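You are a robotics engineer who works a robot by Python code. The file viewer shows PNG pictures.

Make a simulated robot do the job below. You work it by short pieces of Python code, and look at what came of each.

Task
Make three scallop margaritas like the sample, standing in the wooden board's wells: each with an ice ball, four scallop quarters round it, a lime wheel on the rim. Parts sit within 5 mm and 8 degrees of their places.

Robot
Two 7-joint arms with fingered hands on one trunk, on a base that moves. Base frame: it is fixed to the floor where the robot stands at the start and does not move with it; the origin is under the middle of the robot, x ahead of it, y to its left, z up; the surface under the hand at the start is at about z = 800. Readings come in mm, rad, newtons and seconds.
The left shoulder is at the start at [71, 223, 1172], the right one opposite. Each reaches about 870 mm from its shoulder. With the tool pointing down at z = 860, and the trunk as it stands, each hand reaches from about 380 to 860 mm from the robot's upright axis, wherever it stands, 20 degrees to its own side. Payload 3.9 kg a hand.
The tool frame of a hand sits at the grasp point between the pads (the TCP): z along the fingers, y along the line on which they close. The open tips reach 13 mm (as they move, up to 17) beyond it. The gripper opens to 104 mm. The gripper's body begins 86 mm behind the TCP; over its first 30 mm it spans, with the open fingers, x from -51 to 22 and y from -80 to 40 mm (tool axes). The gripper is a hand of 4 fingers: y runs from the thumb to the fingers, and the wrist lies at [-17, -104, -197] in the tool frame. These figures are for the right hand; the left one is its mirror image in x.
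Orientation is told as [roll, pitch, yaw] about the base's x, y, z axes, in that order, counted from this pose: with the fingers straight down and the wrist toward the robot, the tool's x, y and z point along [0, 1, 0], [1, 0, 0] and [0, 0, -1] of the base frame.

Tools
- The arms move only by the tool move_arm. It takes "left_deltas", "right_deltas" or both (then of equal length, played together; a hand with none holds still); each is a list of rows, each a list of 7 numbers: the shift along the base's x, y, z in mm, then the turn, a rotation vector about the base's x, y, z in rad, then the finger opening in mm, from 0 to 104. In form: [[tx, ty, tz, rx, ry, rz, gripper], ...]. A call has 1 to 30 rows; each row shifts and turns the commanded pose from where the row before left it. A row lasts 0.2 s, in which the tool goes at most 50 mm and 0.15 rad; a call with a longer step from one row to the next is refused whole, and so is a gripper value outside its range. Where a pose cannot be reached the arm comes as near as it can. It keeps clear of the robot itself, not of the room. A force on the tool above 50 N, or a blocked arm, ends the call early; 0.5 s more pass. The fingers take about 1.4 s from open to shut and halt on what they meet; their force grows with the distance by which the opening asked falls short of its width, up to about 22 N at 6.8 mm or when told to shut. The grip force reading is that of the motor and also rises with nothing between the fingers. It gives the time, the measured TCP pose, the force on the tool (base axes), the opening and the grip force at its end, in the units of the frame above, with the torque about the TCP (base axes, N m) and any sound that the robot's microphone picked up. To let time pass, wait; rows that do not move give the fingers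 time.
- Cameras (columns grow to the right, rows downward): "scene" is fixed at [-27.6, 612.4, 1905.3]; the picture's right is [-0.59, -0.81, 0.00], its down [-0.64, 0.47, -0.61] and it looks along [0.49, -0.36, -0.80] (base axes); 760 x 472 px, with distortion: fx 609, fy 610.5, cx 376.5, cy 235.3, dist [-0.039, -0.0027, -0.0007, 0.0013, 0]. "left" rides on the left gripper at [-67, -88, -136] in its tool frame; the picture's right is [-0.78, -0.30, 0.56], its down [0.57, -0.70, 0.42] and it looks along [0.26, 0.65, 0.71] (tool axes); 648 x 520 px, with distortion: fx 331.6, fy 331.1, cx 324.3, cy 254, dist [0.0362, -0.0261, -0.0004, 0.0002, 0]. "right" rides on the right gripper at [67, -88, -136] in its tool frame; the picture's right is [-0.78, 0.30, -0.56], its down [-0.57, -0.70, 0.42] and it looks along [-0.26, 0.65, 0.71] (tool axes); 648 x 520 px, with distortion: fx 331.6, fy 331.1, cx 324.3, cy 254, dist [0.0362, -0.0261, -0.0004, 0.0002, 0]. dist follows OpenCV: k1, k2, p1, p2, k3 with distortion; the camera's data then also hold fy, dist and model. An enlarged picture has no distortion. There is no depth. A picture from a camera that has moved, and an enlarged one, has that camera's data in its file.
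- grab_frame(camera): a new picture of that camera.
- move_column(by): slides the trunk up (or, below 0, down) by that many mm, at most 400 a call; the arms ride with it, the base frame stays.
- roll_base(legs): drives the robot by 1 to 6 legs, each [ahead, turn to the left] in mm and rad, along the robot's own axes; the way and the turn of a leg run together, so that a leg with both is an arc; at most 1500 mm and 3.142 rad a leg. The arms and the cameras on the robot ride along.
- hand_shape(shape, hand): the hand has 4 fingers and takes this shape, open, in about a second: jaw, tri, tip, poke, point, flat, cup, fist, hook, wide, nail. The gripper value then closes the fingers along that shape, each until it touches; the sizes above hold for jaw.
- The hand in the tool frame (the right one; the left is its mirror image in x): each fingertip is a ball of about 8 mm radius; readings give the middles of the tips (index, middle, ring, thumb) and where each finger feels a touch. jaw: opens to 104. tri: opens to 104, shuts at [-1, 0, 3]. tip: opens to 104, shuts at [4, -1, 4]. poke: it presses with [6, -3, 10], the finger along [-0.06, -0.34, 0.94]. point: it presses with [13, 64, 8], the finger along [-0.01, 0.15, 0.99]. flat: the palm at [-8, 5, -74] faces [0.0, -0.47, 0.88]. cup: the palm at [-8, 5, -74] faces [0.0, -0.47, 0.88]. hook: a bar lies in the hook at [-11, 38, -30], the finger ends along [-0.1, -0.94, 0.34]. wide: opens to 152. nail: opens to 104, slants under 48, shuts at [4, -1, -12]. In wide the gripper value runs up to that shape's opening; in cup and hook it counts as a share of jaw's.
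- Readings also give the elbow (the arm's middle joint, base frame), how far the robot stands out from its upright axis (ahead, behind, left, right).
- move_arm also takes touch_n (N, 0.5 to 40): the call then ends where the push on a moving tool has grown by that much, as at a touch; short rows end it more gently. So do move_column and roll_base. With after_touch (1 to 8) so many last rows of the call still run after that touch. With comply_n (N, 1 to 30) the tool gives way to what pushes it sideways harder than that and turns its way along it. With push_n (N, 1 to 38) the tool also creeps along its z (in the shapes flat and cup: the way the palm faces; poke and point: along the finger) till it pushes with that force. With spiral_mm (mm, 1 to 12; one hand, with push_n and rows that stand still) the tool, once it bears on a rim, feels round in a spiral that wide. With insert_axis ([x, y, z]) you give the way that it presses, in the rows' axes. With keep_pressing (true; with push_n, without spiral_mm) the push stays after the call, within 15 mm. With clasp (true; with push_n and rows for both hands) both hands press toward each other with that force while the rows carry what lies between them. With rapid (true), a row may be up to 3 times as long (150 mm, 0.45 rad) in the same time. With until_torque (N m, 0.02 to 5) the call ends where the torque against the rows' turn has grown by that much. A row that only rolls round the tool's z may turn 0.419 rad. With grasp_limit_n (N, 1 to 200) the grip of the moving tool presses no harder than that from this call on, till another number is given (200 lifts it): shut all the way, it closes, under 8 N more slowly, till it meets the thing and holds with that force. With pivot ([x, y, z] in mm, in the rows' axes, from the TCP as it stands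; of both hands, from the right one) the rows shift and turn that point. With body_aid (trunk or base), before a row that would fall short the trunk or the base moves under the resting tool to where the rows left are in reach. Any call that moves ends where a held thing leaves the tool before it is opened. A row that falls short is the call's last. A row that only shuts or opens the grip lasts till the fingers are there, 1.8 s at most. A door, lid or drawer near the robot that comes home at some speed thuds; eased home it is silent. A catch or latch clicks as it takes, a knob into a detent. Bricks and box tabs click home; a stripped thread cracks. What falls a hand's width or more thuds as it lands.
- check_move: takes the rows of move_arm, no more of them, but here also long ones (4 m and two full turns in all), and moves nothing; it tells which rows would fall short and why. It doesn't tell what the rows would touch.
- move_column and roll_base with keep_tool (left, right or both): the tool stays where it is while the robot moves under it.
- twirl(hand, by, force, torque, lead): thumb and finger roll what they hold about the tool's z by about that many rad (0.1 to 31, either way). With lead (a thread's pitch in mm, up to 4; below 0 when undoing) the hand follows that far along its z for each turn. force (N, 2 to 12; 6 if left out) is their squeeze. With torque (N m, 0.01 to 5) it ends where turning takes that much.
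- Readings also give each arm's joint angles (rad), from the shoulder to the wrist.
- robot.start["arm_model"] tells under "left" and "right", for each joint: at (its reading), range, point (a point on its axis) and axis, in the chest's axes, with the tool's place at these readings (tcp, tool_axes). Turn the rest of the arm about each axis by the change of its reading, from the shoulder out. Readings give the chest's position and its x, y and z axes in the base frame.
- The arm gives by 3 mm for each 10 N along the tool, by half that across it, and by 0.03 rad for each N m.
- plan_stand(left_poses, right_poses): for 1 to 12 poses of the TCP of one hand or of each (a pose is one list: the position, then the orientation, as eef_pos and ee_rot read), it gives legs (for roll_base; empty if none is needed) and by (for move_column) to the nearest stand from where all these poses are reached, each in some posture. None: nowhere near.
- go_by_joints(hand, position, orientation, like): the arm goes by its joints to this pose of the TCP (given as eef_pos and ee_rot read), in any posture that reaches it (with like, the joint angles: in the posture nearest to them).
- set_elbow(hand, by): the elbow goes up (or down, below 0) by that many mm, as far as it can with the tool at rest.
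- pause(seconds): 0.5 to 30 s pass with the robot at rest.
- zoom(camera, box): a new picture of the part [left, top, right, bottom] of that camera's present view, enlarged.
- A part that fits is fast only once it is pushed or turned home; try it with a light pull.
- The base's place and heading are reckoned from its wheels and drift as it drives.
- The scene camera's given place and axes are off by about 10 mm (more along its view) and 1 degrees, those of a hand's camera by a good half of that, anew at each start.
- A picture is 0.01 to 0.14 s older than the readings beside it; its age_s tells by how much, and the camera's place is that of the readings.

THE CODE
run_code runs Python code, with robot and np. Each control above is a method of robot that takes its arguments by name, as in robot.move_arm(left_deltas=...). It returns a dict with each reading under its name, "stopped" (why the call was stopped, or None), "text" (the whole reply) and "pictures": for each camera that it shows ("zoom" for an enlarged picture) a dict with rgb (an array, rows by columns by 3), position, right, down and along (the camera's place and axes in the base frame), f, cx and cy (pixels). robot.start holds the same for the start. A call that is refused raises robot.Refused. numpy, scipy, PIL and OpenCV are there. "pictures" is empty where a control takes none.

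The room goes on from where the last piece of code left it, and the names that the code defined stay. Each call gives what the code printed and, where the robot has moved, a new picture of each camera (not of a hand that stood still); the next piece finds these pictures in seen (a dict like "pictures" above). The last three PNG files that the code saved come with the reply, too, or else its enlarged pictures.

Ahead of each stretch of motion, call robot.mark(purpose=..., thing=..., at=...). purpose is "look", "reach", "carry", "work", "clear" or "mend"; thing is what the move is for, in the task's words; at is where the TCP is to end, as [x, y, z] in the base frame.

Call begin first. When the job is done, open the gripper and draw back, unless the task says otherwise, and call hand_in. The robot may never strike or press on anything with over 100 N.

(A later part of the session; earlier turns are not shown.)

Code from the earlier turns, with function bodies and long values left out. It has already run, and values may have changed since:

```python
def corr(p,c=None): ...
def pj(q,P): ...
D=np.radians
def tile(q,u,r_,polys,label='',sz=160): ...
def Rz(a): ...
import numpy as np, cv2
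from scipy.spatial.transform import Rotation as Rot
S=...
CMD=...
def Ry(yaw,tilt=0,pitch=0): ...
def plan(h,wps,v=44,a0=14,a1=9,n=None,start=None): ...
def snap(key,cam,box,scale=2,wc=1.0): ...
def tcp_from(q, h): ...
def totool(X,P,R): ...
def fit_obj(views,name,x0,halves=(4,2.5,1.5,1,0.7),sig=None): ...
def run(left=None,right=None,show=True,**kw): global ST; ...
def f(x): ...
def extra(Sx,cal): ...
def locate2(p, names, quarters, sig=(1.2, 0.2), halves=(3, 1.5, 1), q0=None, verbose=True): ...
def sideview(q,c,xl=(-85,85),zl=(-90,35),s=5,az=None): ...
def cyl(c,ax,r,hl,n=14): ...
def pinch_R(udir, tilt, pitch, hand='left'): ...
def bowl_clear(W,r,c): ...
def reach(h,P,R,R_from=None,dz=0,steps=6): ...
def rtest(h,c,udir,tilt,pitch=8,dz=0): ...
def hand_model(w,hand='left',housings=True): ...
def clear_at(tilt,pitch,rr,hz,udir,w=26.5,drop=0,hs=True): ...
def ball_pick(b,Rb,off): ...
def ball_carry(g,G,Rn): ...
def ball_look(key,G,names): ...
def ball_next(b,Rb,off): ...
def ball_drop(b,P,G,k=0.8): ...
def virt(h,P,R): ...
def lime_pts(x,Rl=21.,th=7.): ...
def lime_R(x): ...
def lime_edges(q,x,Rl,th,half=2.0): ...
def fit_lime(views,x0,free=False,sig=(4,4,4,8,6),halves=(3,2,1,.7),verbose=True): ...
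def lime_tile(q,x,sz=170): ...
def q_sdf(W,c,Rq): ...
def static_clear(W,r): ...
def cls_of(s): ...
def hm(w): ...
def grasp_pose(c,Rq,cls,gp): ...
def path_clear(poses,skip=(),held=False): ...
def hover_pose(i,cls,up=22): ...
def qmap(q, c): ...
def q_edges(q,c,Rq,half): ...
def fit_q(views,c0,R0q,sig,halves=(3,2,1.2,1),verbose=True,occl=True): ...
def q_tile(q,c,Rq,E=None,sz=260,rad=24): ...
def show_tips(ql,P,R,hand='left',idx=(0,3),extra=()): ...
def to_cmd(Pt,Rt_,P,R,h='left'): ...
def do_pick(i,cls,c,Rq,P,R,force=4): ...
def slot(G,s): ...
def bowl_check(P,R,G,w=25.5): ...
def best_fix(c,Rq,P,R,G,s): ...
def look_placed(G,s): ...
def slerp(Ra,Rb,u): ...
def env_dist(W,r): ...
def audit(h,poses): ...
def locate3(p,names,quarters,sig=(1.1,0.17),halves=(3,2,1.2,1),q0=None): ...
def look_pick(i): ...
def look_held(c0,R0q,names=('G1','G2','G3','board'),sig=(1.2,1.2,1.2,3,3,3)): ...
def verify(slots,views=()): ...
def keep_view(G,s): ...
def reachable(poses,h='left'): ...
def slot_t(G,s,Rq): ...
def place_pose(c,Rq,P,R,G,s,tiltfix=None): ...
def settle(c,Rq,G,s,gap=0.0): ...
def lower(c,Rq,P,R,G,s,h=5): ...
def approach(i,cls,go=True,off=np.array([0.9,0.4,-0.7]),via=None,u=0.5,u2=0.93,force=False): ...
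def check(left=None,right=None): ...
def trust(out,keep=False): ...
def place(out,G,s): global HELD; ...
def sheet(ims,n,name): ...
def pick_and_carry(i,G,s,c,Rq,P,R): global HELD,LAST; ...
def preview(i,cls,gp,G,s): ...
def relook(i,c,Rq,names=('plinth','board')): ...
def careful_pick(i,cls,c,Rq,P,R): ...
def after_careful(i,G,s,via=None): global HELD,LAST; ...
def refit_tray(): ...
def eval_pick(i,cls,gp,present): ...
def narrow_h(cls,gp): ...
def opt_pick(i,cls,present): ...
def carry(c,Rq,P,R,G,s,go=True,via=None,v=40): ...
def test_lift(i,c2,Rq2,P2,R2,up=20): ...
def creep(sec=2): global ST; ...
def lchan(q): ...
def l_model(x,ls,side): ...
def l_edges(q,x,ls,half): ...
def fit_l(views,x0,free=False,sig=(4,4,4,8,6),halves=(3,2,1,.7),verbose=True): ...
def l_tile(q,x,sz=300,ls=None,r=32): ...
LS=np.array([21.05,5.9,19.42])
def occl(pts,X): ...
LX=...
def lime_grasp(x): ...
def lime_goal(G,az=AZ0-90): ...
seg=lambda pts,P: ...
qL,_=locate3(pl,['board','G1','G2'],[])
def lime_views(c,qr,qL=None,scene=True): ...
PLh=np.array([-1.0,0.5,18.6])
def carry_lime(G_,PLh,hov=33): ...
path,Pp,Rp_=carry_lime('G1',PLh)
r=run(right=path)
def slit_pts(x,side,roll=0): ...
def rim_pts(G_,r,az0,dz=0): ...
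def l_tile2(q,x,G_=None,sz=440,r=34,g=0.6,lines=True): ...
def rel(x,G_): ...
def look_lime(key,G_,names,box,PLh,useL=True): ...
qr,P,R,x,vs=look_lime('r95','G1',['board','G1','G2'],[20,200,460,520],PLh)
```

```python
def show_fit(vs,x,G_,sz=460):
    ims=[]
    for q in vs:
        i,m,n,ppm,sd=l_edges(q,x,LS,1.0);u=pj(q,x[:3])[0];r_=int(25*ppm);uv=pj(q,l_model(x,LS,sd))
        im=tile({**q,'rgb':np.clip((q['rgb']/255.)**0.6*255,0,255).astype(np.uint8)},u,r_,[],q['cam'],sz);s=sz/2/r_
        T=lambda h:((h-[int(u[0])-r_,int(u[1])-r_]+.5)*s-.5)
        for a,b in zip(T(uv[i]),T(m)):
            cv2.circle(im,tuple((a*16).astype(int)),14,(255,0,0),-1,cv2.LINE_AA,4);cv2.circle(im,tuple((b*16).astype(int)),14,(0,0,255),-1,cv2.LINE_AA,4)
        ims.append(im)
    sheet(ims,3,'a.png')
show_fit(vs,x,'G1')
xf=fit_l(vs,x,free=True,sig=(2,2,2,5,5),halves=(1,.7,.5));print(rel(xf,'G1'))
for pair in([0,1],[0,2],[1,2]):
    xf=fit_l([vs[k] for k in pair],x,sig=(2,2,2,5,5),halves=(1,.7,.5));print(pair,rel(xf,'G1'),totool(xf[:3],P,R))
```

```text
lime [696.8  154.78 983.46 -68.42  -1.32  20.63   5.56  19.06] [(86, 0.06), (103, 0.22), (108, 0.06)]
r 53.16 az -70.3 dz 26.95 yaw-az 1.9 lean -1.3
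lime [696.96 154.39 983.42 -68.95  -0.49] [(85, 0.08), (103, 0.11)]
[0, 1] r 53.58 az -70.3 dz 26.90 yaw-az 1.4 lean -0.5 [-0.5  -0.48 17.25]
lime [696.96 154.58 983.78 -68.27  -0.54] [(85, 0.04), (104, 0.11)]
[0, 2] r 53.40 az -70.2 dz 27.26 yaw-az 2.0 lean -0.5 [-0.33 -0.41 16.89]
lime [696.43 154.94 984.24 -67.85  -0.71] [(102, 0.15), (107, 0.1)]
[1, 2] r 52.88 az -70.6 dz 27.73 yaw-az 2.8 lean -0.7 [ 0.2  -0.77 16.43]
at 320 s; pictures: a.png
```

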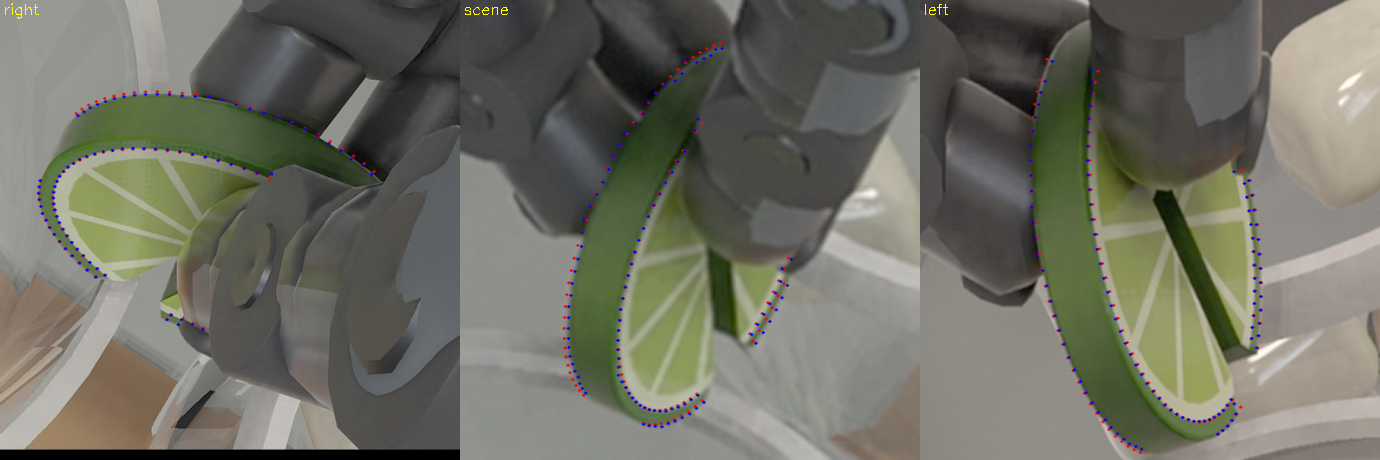

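```python
def face_view(q,x,G_,ppm=9,th=5.7):
    Rr=lime_R(x);side=np.sign((q['position']-x[:3])@Rr[:,1]);a=np.arange(-24,24,1/ppm);b=np.arange(22,-32,-1/ppm);A,B=np.meshgrid(a,b)
    W=np.stack([A,np.full(A.shape,side*th/2),B],-1).reshape(-1,3)@Rr.T+x[:3];uv=pj(q,W).reshape(*A.shape,2).astype(np.float32)
    im=cv2.remap(np.clip((q['rgb']/255.)**0.7*255,0,255).astype(np.uint8),uv[...,0],uv[...,1],cv2.INTER_CUBIC)
    T=lambda u,v:(int((u+24)*ppm),int((22-v)*ppm));r0=np.hypot(*(x[:2]-S[G_][:2]));dz=S[G_][2]-x[2]
    for rr in(52.78,56.04): cv2.line(im,T(rr-r0,22),T(rr-r0,-32),(255,255,0),1)
    cv2.line(im,T(52.78-r0,dz),T(56.04-r0,dz),(255,0,0),1);cv2.drawMarker(im,T(0,0),(255,0,0),0,14);cv2.putText(im,q['cam'],(3,14),0,0.5,(255,255,0))
    return im
xf=fit_l(vs,x,free=True,sig=(2,2,2,5,5),halves=(1,.7,.5));LS0=xf[5:].copy()
sheet([face_view(v,xf[:5],'G1') for v in vs],3,'a.png')
```

```text
lime [696.8  154.78 983.46 -68.42  -1.32  20.63   5.56  19.06] [(86, 0.06), (103, 0.22), (108, 0.06)]
at 320 s; pictures: a.png
```

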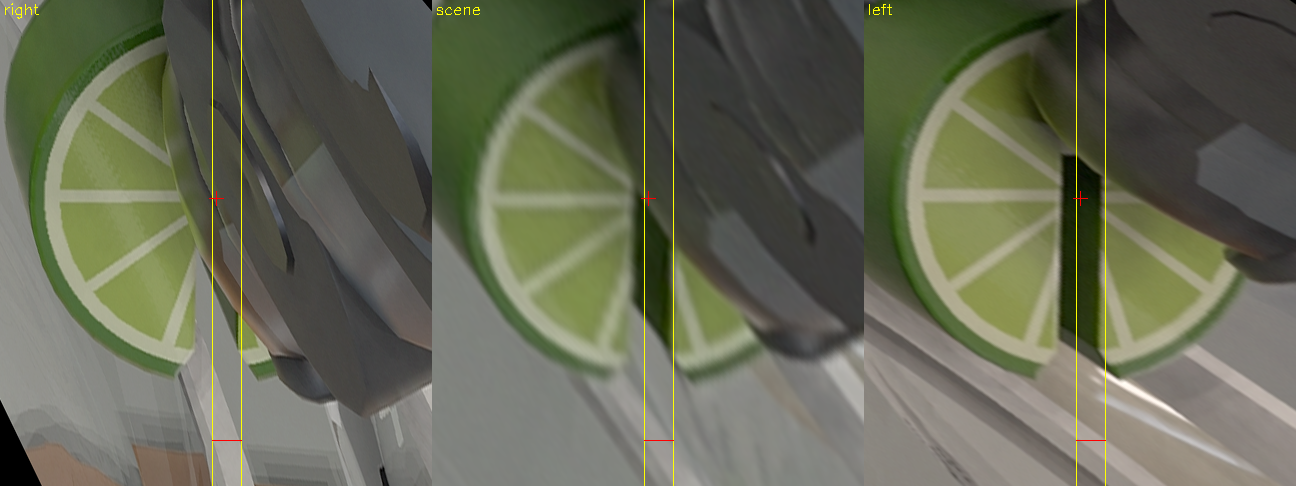

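```python
x=xf[:5]
def aim(x,G_,dz,dr=0):
    g=lime_goal(G_);u=np.array([np.cos(D(g[3])),np.sin(D(g[3])),0]);tgt=np.r_[(S[G_]+u*(54.35+dr))[:2],S[G_][2]+dz]
    Pc,Rc,gr=CMD['right'];dR=Rz(D(g[3]-x[3]));return Pc+tgt-x[:3],dR@Rc,gr
P1,R1,g=aim(x,'G1',16.5);Pc=CMD['right'][0];d=P1-Pc;print(d)
path=[(Pc+d*[.8,.8,.3],R1,g),(Pc+d*[1,1,.7],R1,g),(P1,R1,g)]
r=run(right=path,touch_n=1.5)
LSs=LS.copy();LS=LS0.copy();PLh=totool(x[:3],P,R)
qr,P,R,x,vs=look_lime('r96','G1',['board','G1','G2'],[20,200,460,520],PLh)
sheet([face_view(v,x,'G1') for v in vs],3,'a.png')
```

```text
[  1.59  -0.69 -10.45]
right pos [698.5 154.8 990.9] off [-0.7   0.78 -1.56] deg [0.   0.   0.33] F [1.0, 0.5, 0.0] grip 1.5 6.0 elbow [539.2, -224.9, 1268.2]
locate right [-0.25  0.4   0.02  0.02  0.07  0.14] sd [0.07 0.1  0.11] n 183 med 0.06 quarters 0 med nan
tcp [697.83 154.92 991.32] true-cmd [-1.37  0.9  -1.14] [0.05 0.05 0.41]
   right r 53.37 az -69.9 dz 17.94 yaw-az 1.1 lean -1.1 tool [-0.   -0.65 16.87]
   scene r 53.39 az -69.9 dz 17.59 yaw-az 0.6 lean -1.3 tool [-0.03 -0.57 17.22]
   left r 53.40 az -69.6 dz 17.49 yaw-az 0.6 lean -1.2 tool [-0.04 -0.38 17.32]
lime [697.6  154.64 973.82 -68.99  -1.28] [(87, 0.05), (102, 0.13), (108, 0.06)]
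r 53.56 az -69.6 dz 17.30 yaw-az 0.6 lean -1.3 tool [-0.2  -0.31 17.51]
at 321 s; pictures: scene, right, b.png, a.png
```

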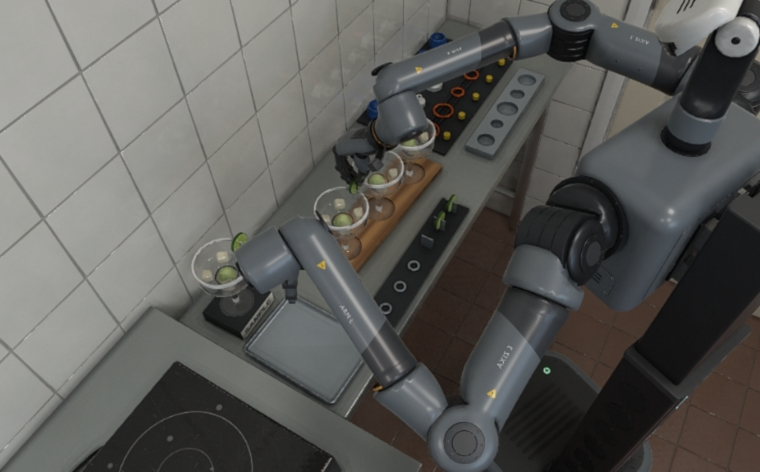

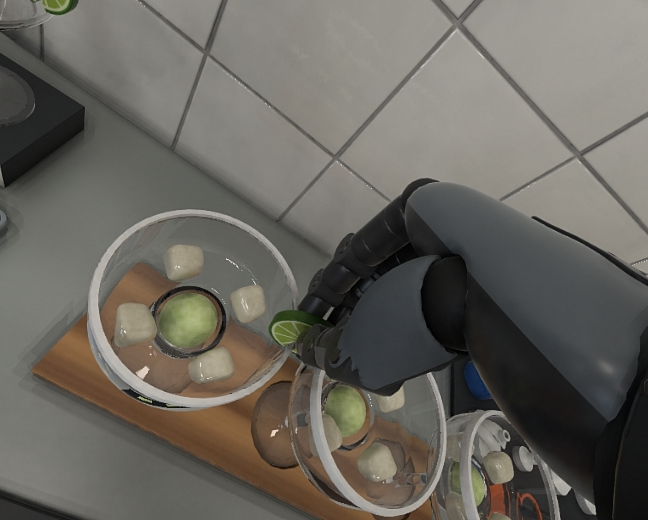

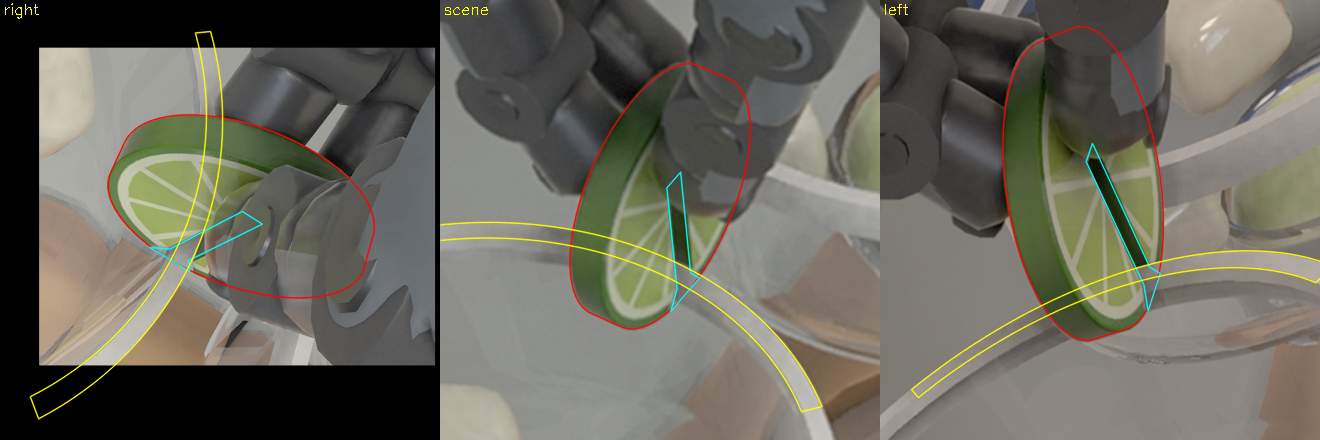

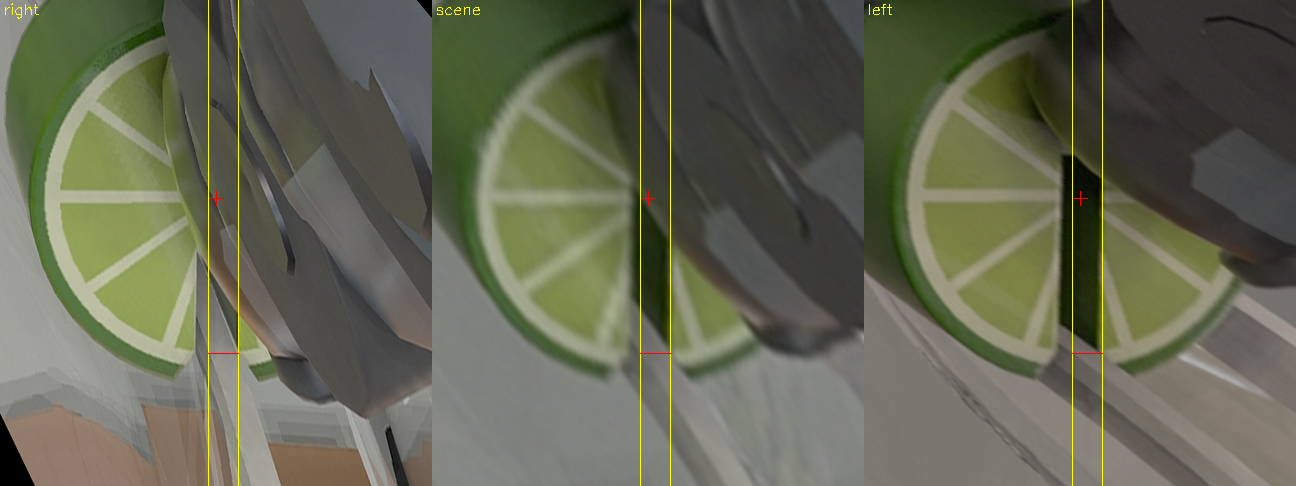

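```python
P1,R1,g=aim(x,'G1',-4.0,dr=0.15);Pc=CMD['right'][0];d=P1-Pc;print(d)
path=[(Pc+d*[a,a,b],R1,g) for a,b in((.8,.08),(1,.25),(1,.47),(1,.69),(1,.87),(1,1))]
r=run(right=path,touch_n=1.5);print(r.get('right_touch'))
PLh=totool(x[:3],P,R)
qr,P,R,x,vs=look_lime('r97','G1',['board','G1','G2'],[20,200,460,520],PLh)
ps=snap('s97','scene',[290,100,460,290],5);fit_obj([corr(ps),qr],'G1',S['G1'],sig=[3,3,.1])
sheet([face_view(v,x,'G1') for v in vs],3,'a.png')
```

```text
[  0.84  -0.69 -21.3 ]
right pos [699.2 155.2 970.3] off [-0.84  1.87 -0.86] deg [0.   0.   0.34] F [0.2, 0.0, -0.6] grip 1.5 5.9 elbow [540.6, -223.0, 1254.7]
[[7.1, 2.0, 3.3], [-11.0, 2.2, 4.6], None, [-0.4, -3.1, 3.1]]
locate right [ 0.68  0.77 -0.27 -0.04  0.14  0.13] sd [0.07 0.1  0.13] n 136 med 0.06 quarters 0 med nan
tcp [700.01 154.94 970.73] true-cmd [-0.03  1.61 -0.43] [-0.01  0.14  0.4 ]
   right r 54.29 az -67.4 dz -3.22 yaw-az -1.1 lean -1.2 tool [-0.15 -0.26 17.44]
   scene r 54.52 az -67.3 dz -2.99 yaw-az -1.2 lean -1.4 tool [-0.37 -0.17 17.2 ]
   left r 55.27 az -66.4 dz -3.99 yaw-az -1.1 lean -1.1 tool [-1.09  0.69 18.21]
lime [700.03 154.89 953.36 -67.51  -0.97] [(88, 0.1), (95, 0.16), (99, 0.1)]
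r 54.22 az -67.1 dz -3.15 yaw-az -0.4 lean -1.0 tool [-0.07  0.04 17.37]
fit G1 [678.91 204.82 956.46] [(84, np.float64(0.05)), (68, np.float64(0.07))]
at 323 s; pictures: scene, right, b.png, a.png
```

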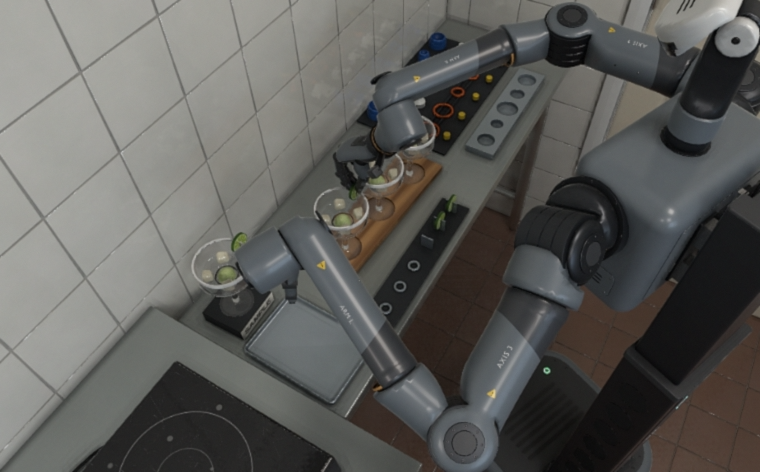

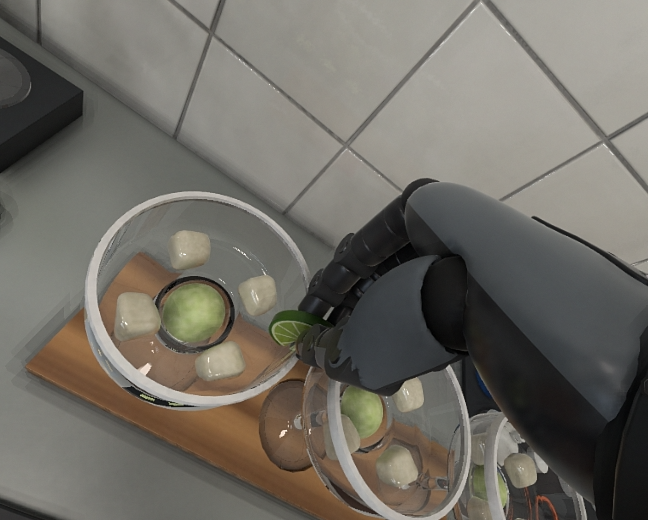

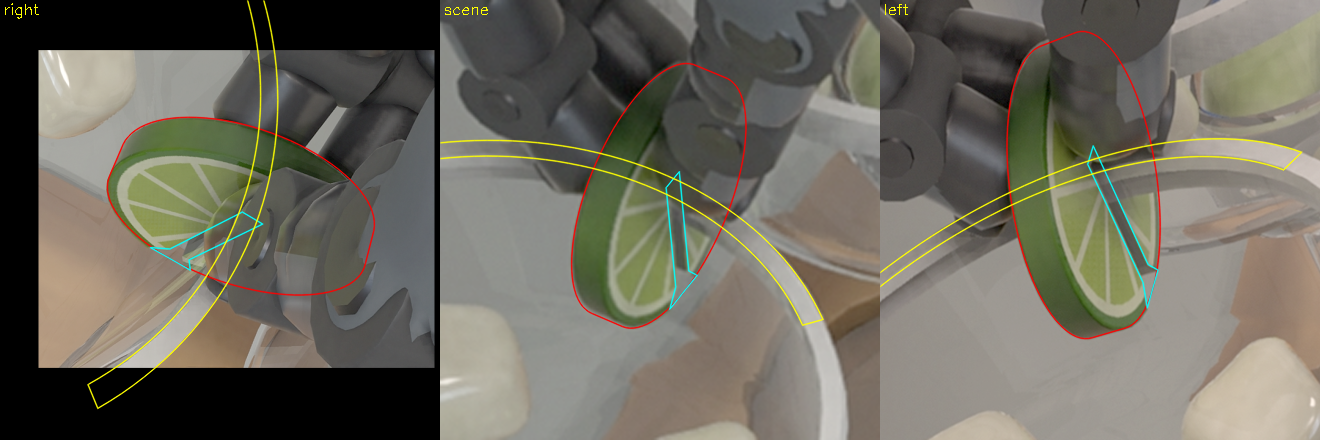

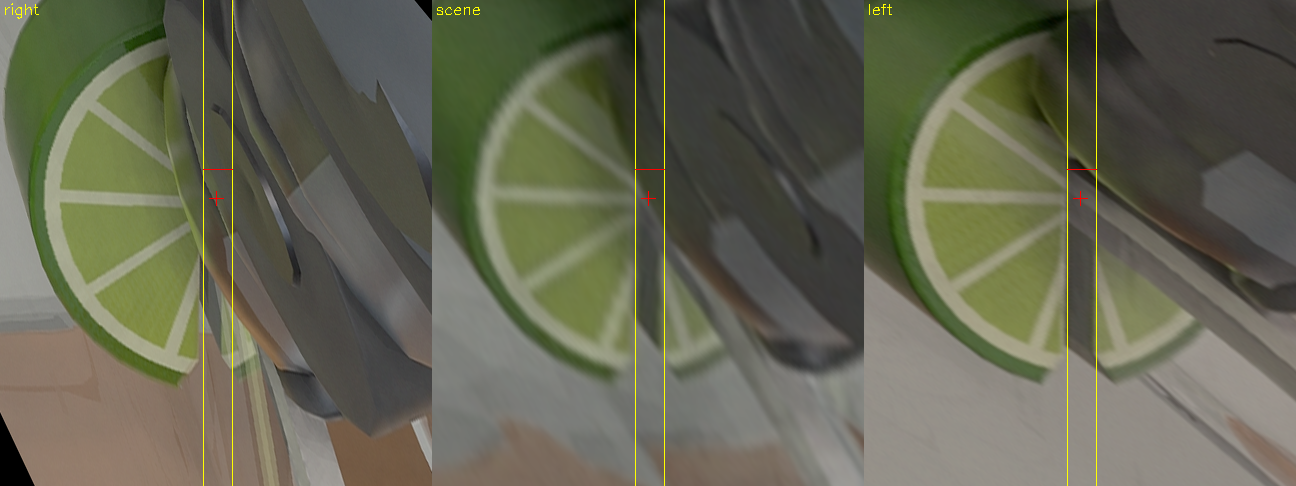

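```python
P1,R1,g=aim(x,'G1',-4.3,dr=0.0);Pc,Rc,_=CMD['right'];d=(P1-Pc)*[.8,.8,1];print(d)
r=run(right=[(Pc+d,Rc,g),(Pc+d,Rc,g)],touch_n=1.5)
robot.mark(purpose='clear',thing='lime wheel',at=(Pc+d).round(1).tolist())
Pc=CMD['right'][0]
r=run(right=[(Pc,Rc,8),(Pc,Rc,16),(Pc,Rc,22)]);print(r.get('right_touch'),r['right_fingertips'])
qr,P,R,x,vs=look_lime('r98','G1',['board','G1','G2'],[20,200,460,520],PLh+[0,0,.5])
sheet([face_view(v,x,'G1') for v in vs],3,'a.png')
```

```text
[-1.31 -0.64 -1.15]
right pos [697.5 154.  969.6] off [-1.22  1.3  -0.41] deg [0.   0.   0.34] F [-0.6, -0.3, 1.2] grip 1.5 5.7 elbow [539.5, -223.9, 1256.7]
right pos [697.5 153.9 969.4] off [-1.22  1.2  -0.61] deg [0.   0.   0.34] F [-0.1, -0.7, 1.1] grip 23.2 0.1 elbow [539.5, -223.9, 1256.7]
[[4.9, 20.0, 13.0], None, None, [4.4, -24.3, 13.3]] [[7.8, 19.4, 3.8], [-10.7, 19.7, 3.9], [-30.0, -7.1, -53.8], [0.3, -20.7, 3.0]]
locate right [ 0.17  0.83 -0.02 -0.14  0.14  0.24] sd [0.07 0.1  0.14] n 133 med 0.05 quarters 0 med nan
tcp [697.9  154.28 969.93] true-cmd [-0.83  1.58 -0.08] [-0.11  0.14  0.49]
   right r 53.22 az -69.7 dz -2.98 yaw-az 2.8 lean -0.1 tool [ 0.8  -0.26 16.39]
   scene r 50.08 az -72.4 dz 0.99 yaw-az 4.8 lean -0.6 tool [ 4.02 -2.58 12.43]
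   left r 52.32 az -69.5 dz -3.53 yaw-az 2.3 lean -0.1 tool [ 1.69 -0.04 16.94]
lime [698.34 154.72 951.87 -67.15  -0.57] [(99, 0.08), (114, 0.1), (98, 0.14)]
r 53.75 az -68.8 dz -4.65 yaw-az 1.7 lean -0.6 tool [ 0.27  0.63 18.06]
at 326 s; pictures: scene, right, b.png, a.png
```

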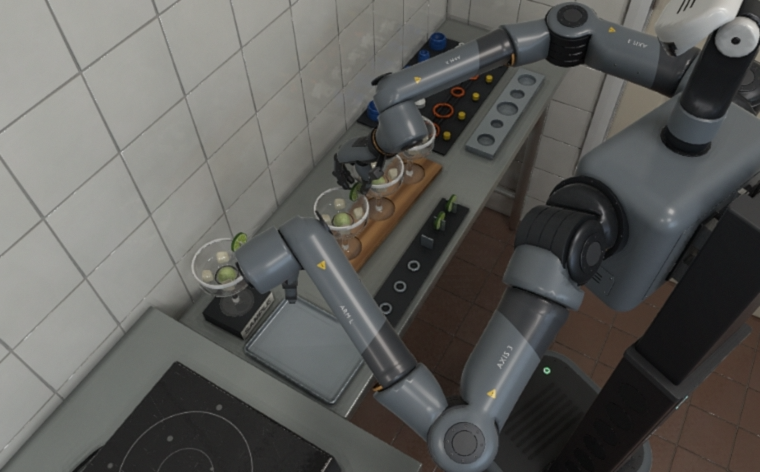

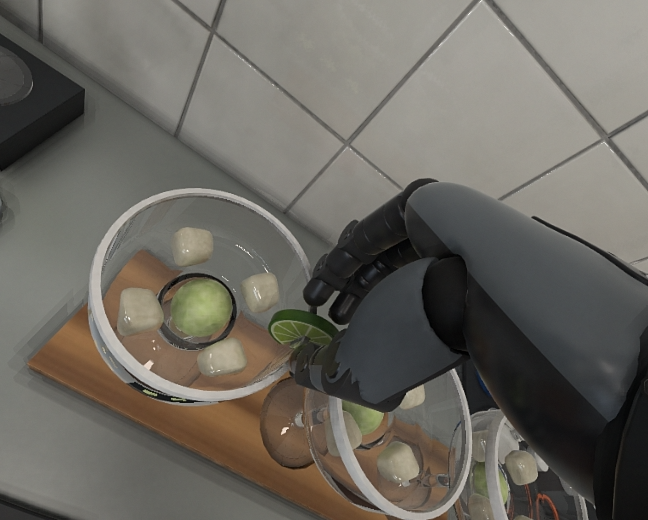

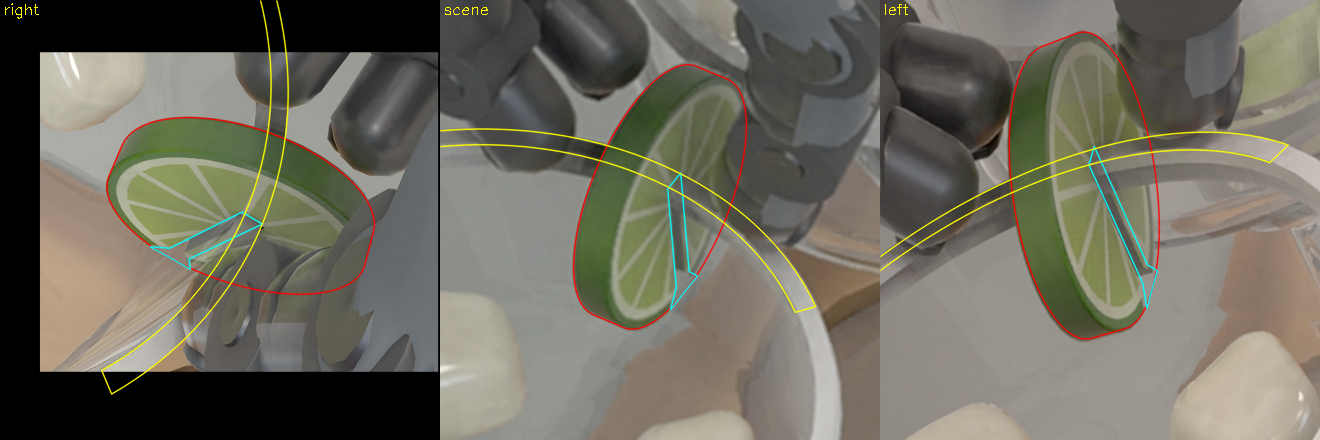

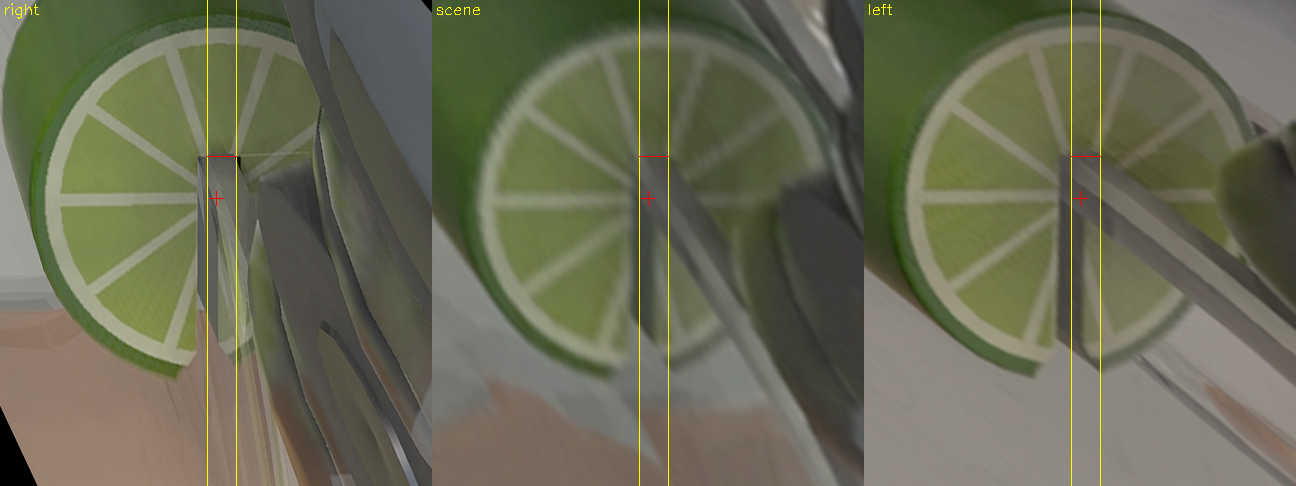

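```python
LIMES={'G1':x.copy()};LS=np.array([20.9,5.8,19.3])
HANDPTS=np.r_[[[x_,y,z,10] for x_ in(9,-12) for y,z in((21,4),(35,2),(52,-25),(55,-60))],[[0,-21,3,9],[0,-35,0,10],[0,-52,-30,14],[-30,-7,-54,10],[-35,25,-50,12]]]
def hand_clear(path,H=HANDPTS):
    cl=[]
    for a,b in zip(path,path[1:]):
        for u in(0,.5,1):
            W=H[:,:3]@a[1].T+a[0]+(b[0]-a[0])*u
            g1=min((np.hypot(np.maximum(np.hypot(*(W[:,:2]-S[g_][:2]).T)-56,0),np.maximum(np.abs(W[:,2]-S[g_][2]+25)-25,0))-H[:,3]).min() for g_ in('G1','G2','G3'))
            l1=[]
            for xx in LIMES.values():
                v=(W-xx[:3])@lime_R(xx);l1.append((np.hypot(np.maximum(np.hypot(v[:,0],v[:,2])-21,0),np.maximum(np.abs(v[:,1])-3,0))-H[:,3]).min())
            cl.append((g1,min(l1)))
    cl=np.array(cl);print('bowls',cl[1::3,0].round(),'limes',cl[1::3,1].round())
PL=np.array([-0.8,0.3,17.7])
def to_next(i,hov=3):
    Pc,Rc,g=CMD['right'];Pg,Rg=lime_grasp(LX[i]);up=[(Pc+[0,0,z],Rc,24) for z in(4,13,27)]
    d=Pg-Pc;d[2]=0
    rest=plan('right',[(Pc+0.06*d+[0,0,42],Rc,26,12),(Pc+0.92*d+[0,0,36],Rg,26,70),(Pg+[0,0,25],Rg,26,5),(Pg+[0,0,hov],Rg,26)],start=up[-1],v=42,a0=30,a1=8)
    path=up+rest;hand_clear(path);print(len(path),np.round([np.linalg.norm(b[0]-a[0]) for a,b in zip(path,path[1:])]));return path,Pg,Rg
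path,Pg,Rg=to_next(1);ok=check(right=path);audit('right',path)
```

```text
bowls [ 8. 19. 32. 39. 39. 37. 32. 32. 23. 24. 25. 26. 26.] limes [  8.  12.  19.  24.  37.  63.  90. 101. 105. 106. 108. 111. 112.]
14 [ 9. 14. 15. 38. 38. 38. 38. 38. 34. 26. 19. 12.  5.]
14 rows: in reach
ik err 0.0 margin 0.49 arm: counter/glass/lime/wall/low [437. 151. 319. 225. 130.] q [ 1.6   0.45 -1.78  1.82 -2.38  1.   -1.46]
at 326 s; pictures: scene
```

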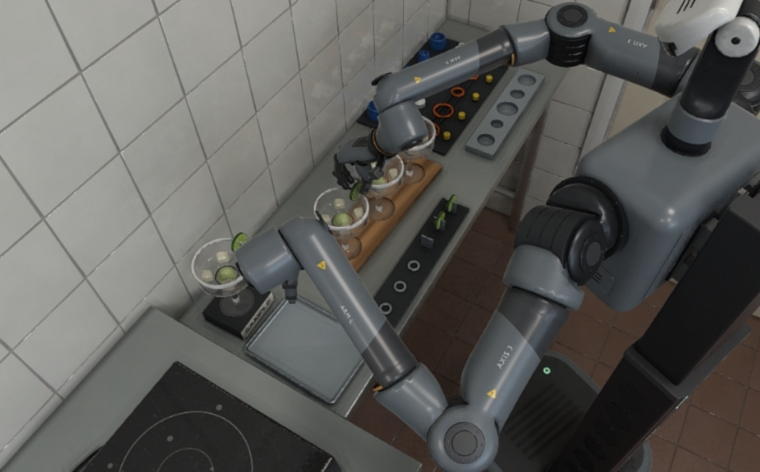

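```python
robot.mark(purpose='reach',thing='lime wheel',at=Pg.round(1).tolist())
r=run(right=path);print(r.get('right_touch'))
def look_pick(key,i,names):
    p=snap(key,'right',[100,0,620,470],3);qr,_=locate3(p,names,[]);P,R=tcp_from(qr,'right')
    vs=lime_views(LX[i][:3],qr,qL);x=fit_l(vs,LX[i],free=True,sig=(2,2,2,3,2),halves=(2,1,.7))
    print('tcp',P,'true-cmd',P-CMD['right'][0],Rot.from_matrix(R@CMD['right'][1].T).as_rotvec(degrees=True),'lime in tool',totool(x[:3],P,R),totool(LX[i][:3],P,R))
    show_tips(qr,P,R,'right',(0,1,3),extra=(('left',qL),));return qr,P,R,x
qr,P,R,xl=look_pick('r99',1,['board','G1','G2','G3'])
```

```text
right pos [597.8   1.9 855.2] off [-0.91  1.08 -1.45] deg [-0.1  -0.35 -0.15] F [-0.5, 0.8, -0.2] grip 25.0 0.0 elbow [554.9, -347.3, 1227.4]
None
locate right [-0.38  0.34 -0.08  0.02  0.    0.02] sd [0.26 0.21 0.08] n 148 med 0.03 quarters 0 med nan
lime [599.61  -0.12 835.08 -67.89  -0.43  21.45   5.8   19.5 ] [(99, 0.09), (144, 0.12), (62, 0.05)]
tcp [597.43   1.87 855.73] true-cmd [-1.28  1.05 -0.92] [-0.01 -0.19 -0.01] lime in tool [-2.66  1.17 20.66] [-2.24  1.01 19.79]
at 329 s; pictures: scene, right, b.png
```

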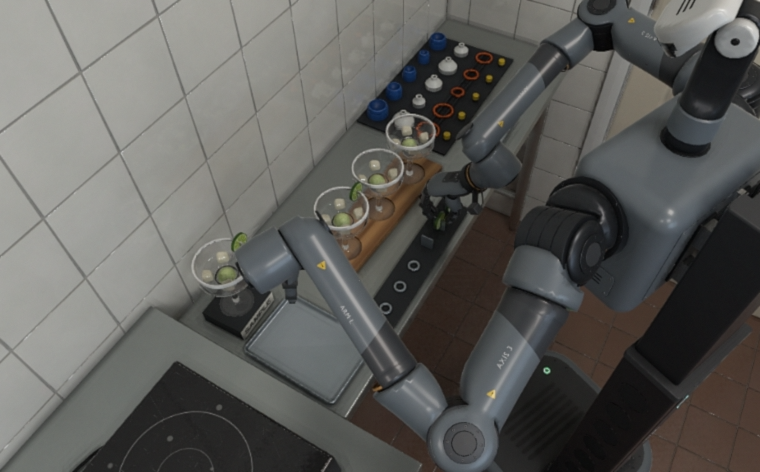

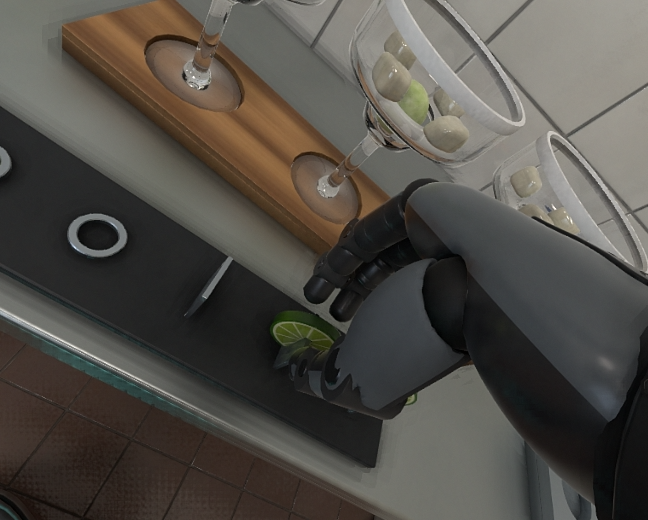

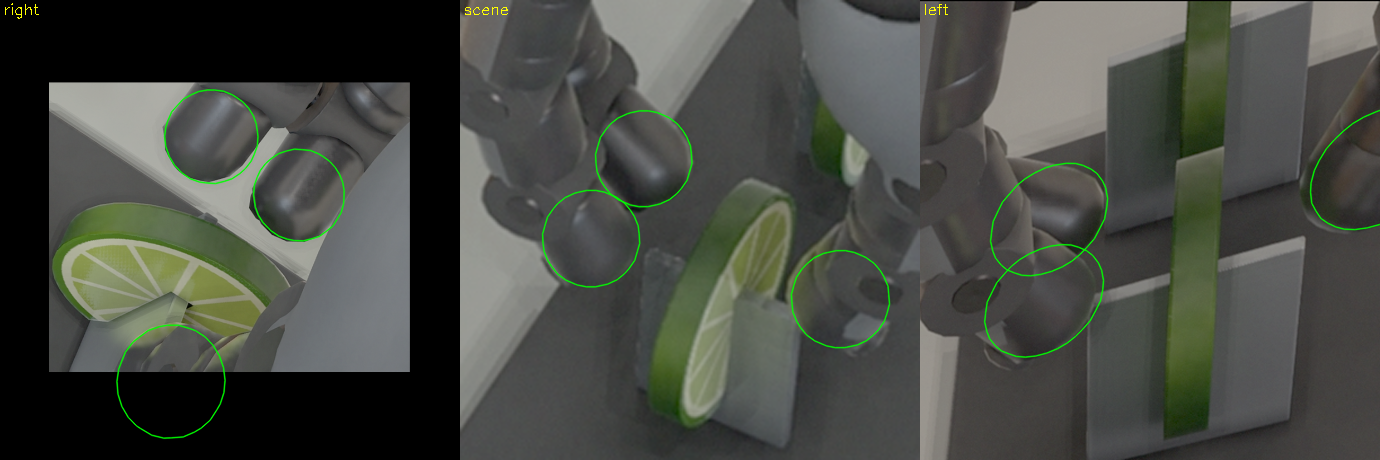

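```python
def pinch_lime(lt,R,want=np.array([-0.8,0.3,18.1])):
    Pc,Rc,g=CMD['right'];P1=Pc+R@(lt-want);print('shift',P1-Pc)
    r=run(right=[(P1,Rc,20),(P1,Rc,14),(P1,Rc,8),(P1,Rc,1),(P1,Rc,1)],grasp_limit_n=6);print(r['right_fingertips'],r.get('right_touch'));return r
r=pinch_lime(np.array([-2.45,1.1,20.2]),R)
def look_held(key,i,names):
    p=snap(key,'right',[100,0,620,470],3);qr,_=locate3(p,names,[]);P,R=tcp_from(qr,'right')
    vs=lime_views(LX[i][:3],qr,qL);x=fit_l(vs,LX[i],free=True,sig=(2,2,2,4,4),halves=(2,1,.7));print('tcp',P,'lime in tool',totool(x[:3],P,R))
    sheet([l_tile2(v,x[:5]) for v in vs],3,'b.png');return P,R,x
P,R,xl=look_held('r100',1,['board','G1','G2','G3'])
```

```text
shift [ 1.39 -1.21 -2.1 ]
right pos [597.5   0.7 854.3] off [-2.6   1.09 -0.25] deg [-0.1  -0.35 -0.15] F [-0.5, -0.3, 0.1] grip 9.1 5.8 elbow [550.4, -346.6, 1227.8]
[[7.9, 9.9, 3.0], [-10.2, 9.4, 1.9], [-29.8, -4.8, -62.5], [0.0, -8.2, 0.7]] [[7.7, 4.3, 2.9], [-11.1, 2.7, 3.3], None, [0.0, -2.2, 1.6]]
locate right [ 0.06  0.25 -0.46  0.04 -0.01  0.02] sd [0.27 0.21 0.08] n 144 med 0.04 quarters 0 med nan
lime [598.67   0.49 835.89 -69.87  -6.02  20.63   5.82  18.75] [(100, 0.09), (101, 0.12), (46, 0.19)]
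tcp [598.24   0.62 853.86] lime in tool [-0.26  0.29 17.97]
at 332 s; pictures: scene, right, b.png
```

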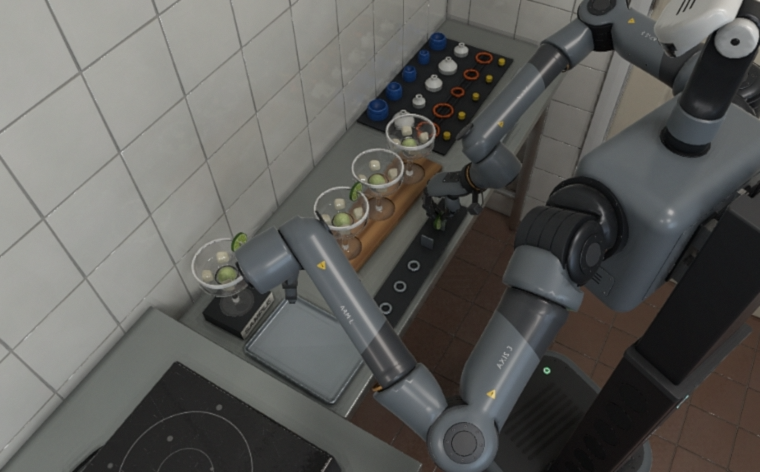

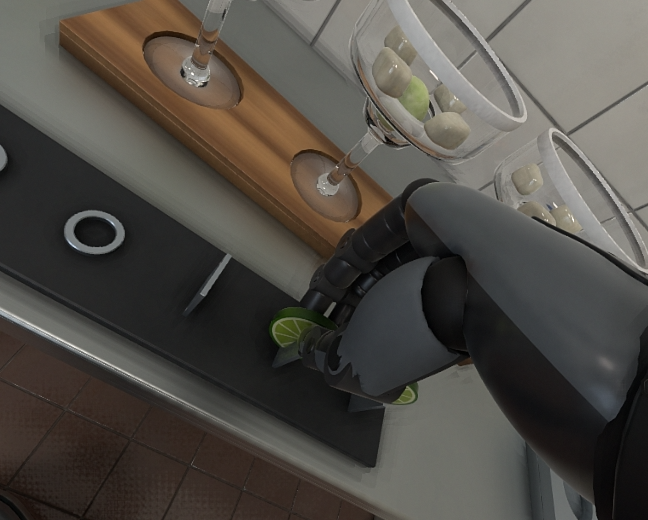

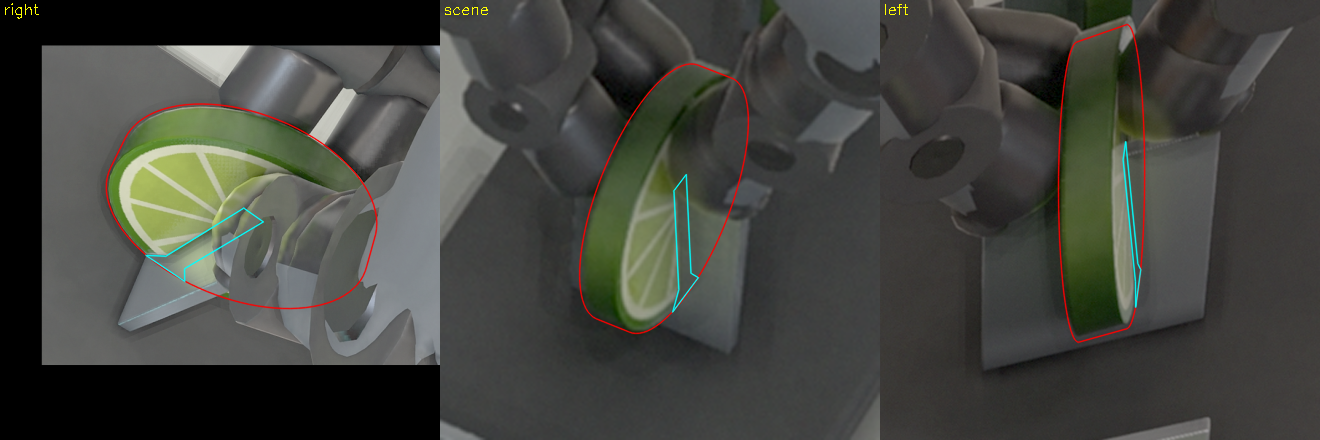

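```python
vs=lime_views(LX[1][:3],qr,qL) if False else None
def carry_lime(G_,PLh,RLh,hov=32):
    Pc,Rc,g=CMD['right'];goal=lime_goal(G_);Rp_=lime_R(goal)@RLh.T;Pp=goal[:3]-Rp_@PLh
    up=[(Pc+[0,0,z],Rc,g) for z in(3,10,21,36)]
    d=Pp-Pc;d[2]=0;top=Pp[2]+hov+10
    rest=plan('right',[(np.r_[(Pc+0.1*d)[:2],top+3],slerpR(Rc,Rp_,.5),g,70),(np.r_[(Pp-0.1*d)[:2],top],Rp_,g,15),(Pp+[0,0,hov],Rp_,g)],start=up[-1],v=38,a0=40,a1=7)
    path=up+rest
    H=np.r_[[[-1+19*np.cos(a),0,18.6+19*np.sin(a),3.5] for a in np.linspace(0,6.28,16)],HANDPTS-np.c_[0*HANDPTS[:,0],np.sign(HANDPTS[:,1])*8,0*HANDPTS[:,:2]]]
    hand_clear(path,H);print('rows',len(path));return path,Pp,Rp_
slerpR=lambda A,B,u:Rot.from_rotvec(Rot.from_matrix(B@A.T).as_rotvec()*u).as_matrix()@A
xh=xl[:5].copy();xh[4]=-5.2
PLh=totool(xh[:3],P,R);RLh=R.T@lime_R(xh)
path,Pp,Rp_=carry_lime('G2',PLh,RLh);ok=check(right=path);audit('right',path)
```

```text
bowls [33. 33. 33. 32. 32. 38. 42. 43. 23. 15. 13.  9.  5.] limes [118. 117. 116. 115. 115. 116. 118. 113. 105. 100.  97.  97.  96.]
rows 14
14 rows: in reach
ik err 0.0 margin 0.45 arm: counter/glass/lime/wall/low [500. 152. 417. 255. 131.] q [ 1.74  0.56 -1.61  1.51 -2.01  0.88 -1.99]
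at 332 s; pictures: scene
```

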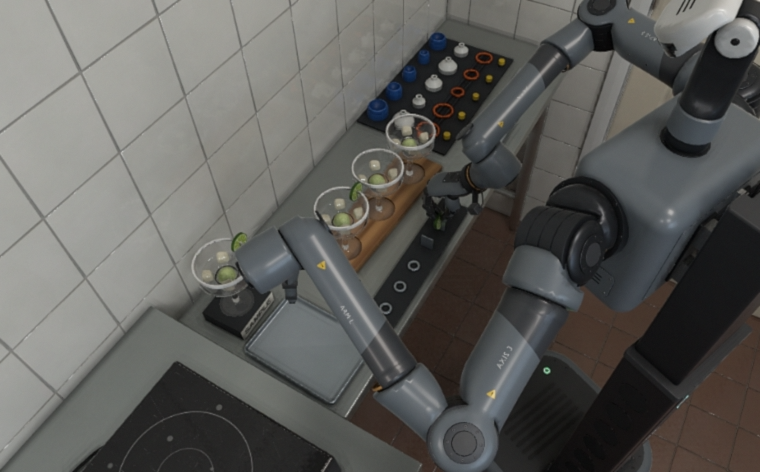

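```python
path,Pp,Rp_=carry_lime('G2',PLh,RLh,33)
robot.mark(purpose='carry',thing='lime wheel',at=Pp.round(1).tolist())
r=run(right=path);print(r['right_fingertips'],r.get('right_touch'))
def lime_x(c,Rl): return np.r_[c,np.degrees(np.arctan2(Rl[1,0],Rl[0,0])),np.degrees(np.arcsin(Rl[2,1]))]
def look_lime(key,G_,names,box,PLh,RLh,free=True):
    global LS
    p=snap(key,'right',box,3);qr,_=locate3(p,names,[]);P,R=tcp_from(qr,'right')
    print('tcp',P,'true-cmd',P-CMD['right'][0],Rot.from_matrix(R@CMD['right'][1].T).as_rotvec(degrees=True))
    x0=lime_x(P+R@PLh,R@RLh);vs=lime_views(x0[:3],qr,qL)
    x=fit_l(vs,x0,free=free,sig=(2,2,2,5,5),halves=(3,2,1,.7));print(rel(x,G_),'tool',totool(x[:3],P,R))
    if free: LS=x[5:].copy()
    x=x[:5];sheet([l_tile2(v,x,G_) for v in vs],3,'b.png');sheet([face_view(v,x,G_) for v in vs],3,'a.png');return qr,P,R,x,vs
qr,P,R,x,vs=look_lime('r101','G2',['board','G1','G2','G3'],[0,100,480,520],PLh,RLh)
ps=snap('s101','scene',[290,100,460,290],5)
for G_ in('G1','G2','G3'): print(S[G_],end=' ');fit_obj([corr(ps),qr],G_,S[G_],sig=[3,3,.1])
```

```text
bowls [33. 33. 33. 32. 32. 38. 43. 43. 24. 16. 14. 10.  6.] limes [118. 117. 116. 115. 115. 116. 118. 113. 105. 101.  98.  97.  97.]
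rows 14
right pos [ 740.4   27.5 1000.4] off [-1.35  0.9  -1.73] deg [-0.28 -0.06 -0.01] F [-0.4, -0.4, 0.2] grip 8.6 5.7 elbow [551.5, -352.4, 1287.1]
[[7.9, 9.9, 3.0], [-10.2, 9.4, 1.9], [-29.0, -5.6, -65.2], [1.0, -9.3, 1.0]] [[8.0, 2.4, 3.7], [-11.4, 3.2, 2.4], None, [-0.3, -2.2, 1.8]]
locate right [ 0.04 -0.32 -0.67 -0.1   0.11  0.05] sd [0.08 0.1  0.11] n 197 med 0.06 quarters 0 med nan
tcp [ 740.8    26.86 1000.54] true-cmd [-0.95  0.26 -1.59] [-0.27  0.1   0.09]
lime [742.3   26.99 983.42 -68.93   0.23  20.92   5.59  19.3 ] [(98, 0.06), (103, 0.09), (0, 0)]
r 54.09 az -70.4 dz 26.96 yaw-az 1.5 lean 0.2 tool [-0.33 -0.13 17.18]
[678.91 204.83 956.51] fit G1 [678.99 204.61 956.54] [(85, np.float64(0.03)), (29, np.float64(0.07))]
[724.17  77.95 956.47] fit G2 [724.11  77.98 956.47] [(96, np.float64(0.04)), (87, np.float64(0.05))]
[768.83 -49.21 956.44] fit G3 [768.86 -49.15 956.47] [(78, np.float64(0.14)), (59, np.float64(0.03))]
at 336 s; pictures: scene, right, b.png, a.png
```

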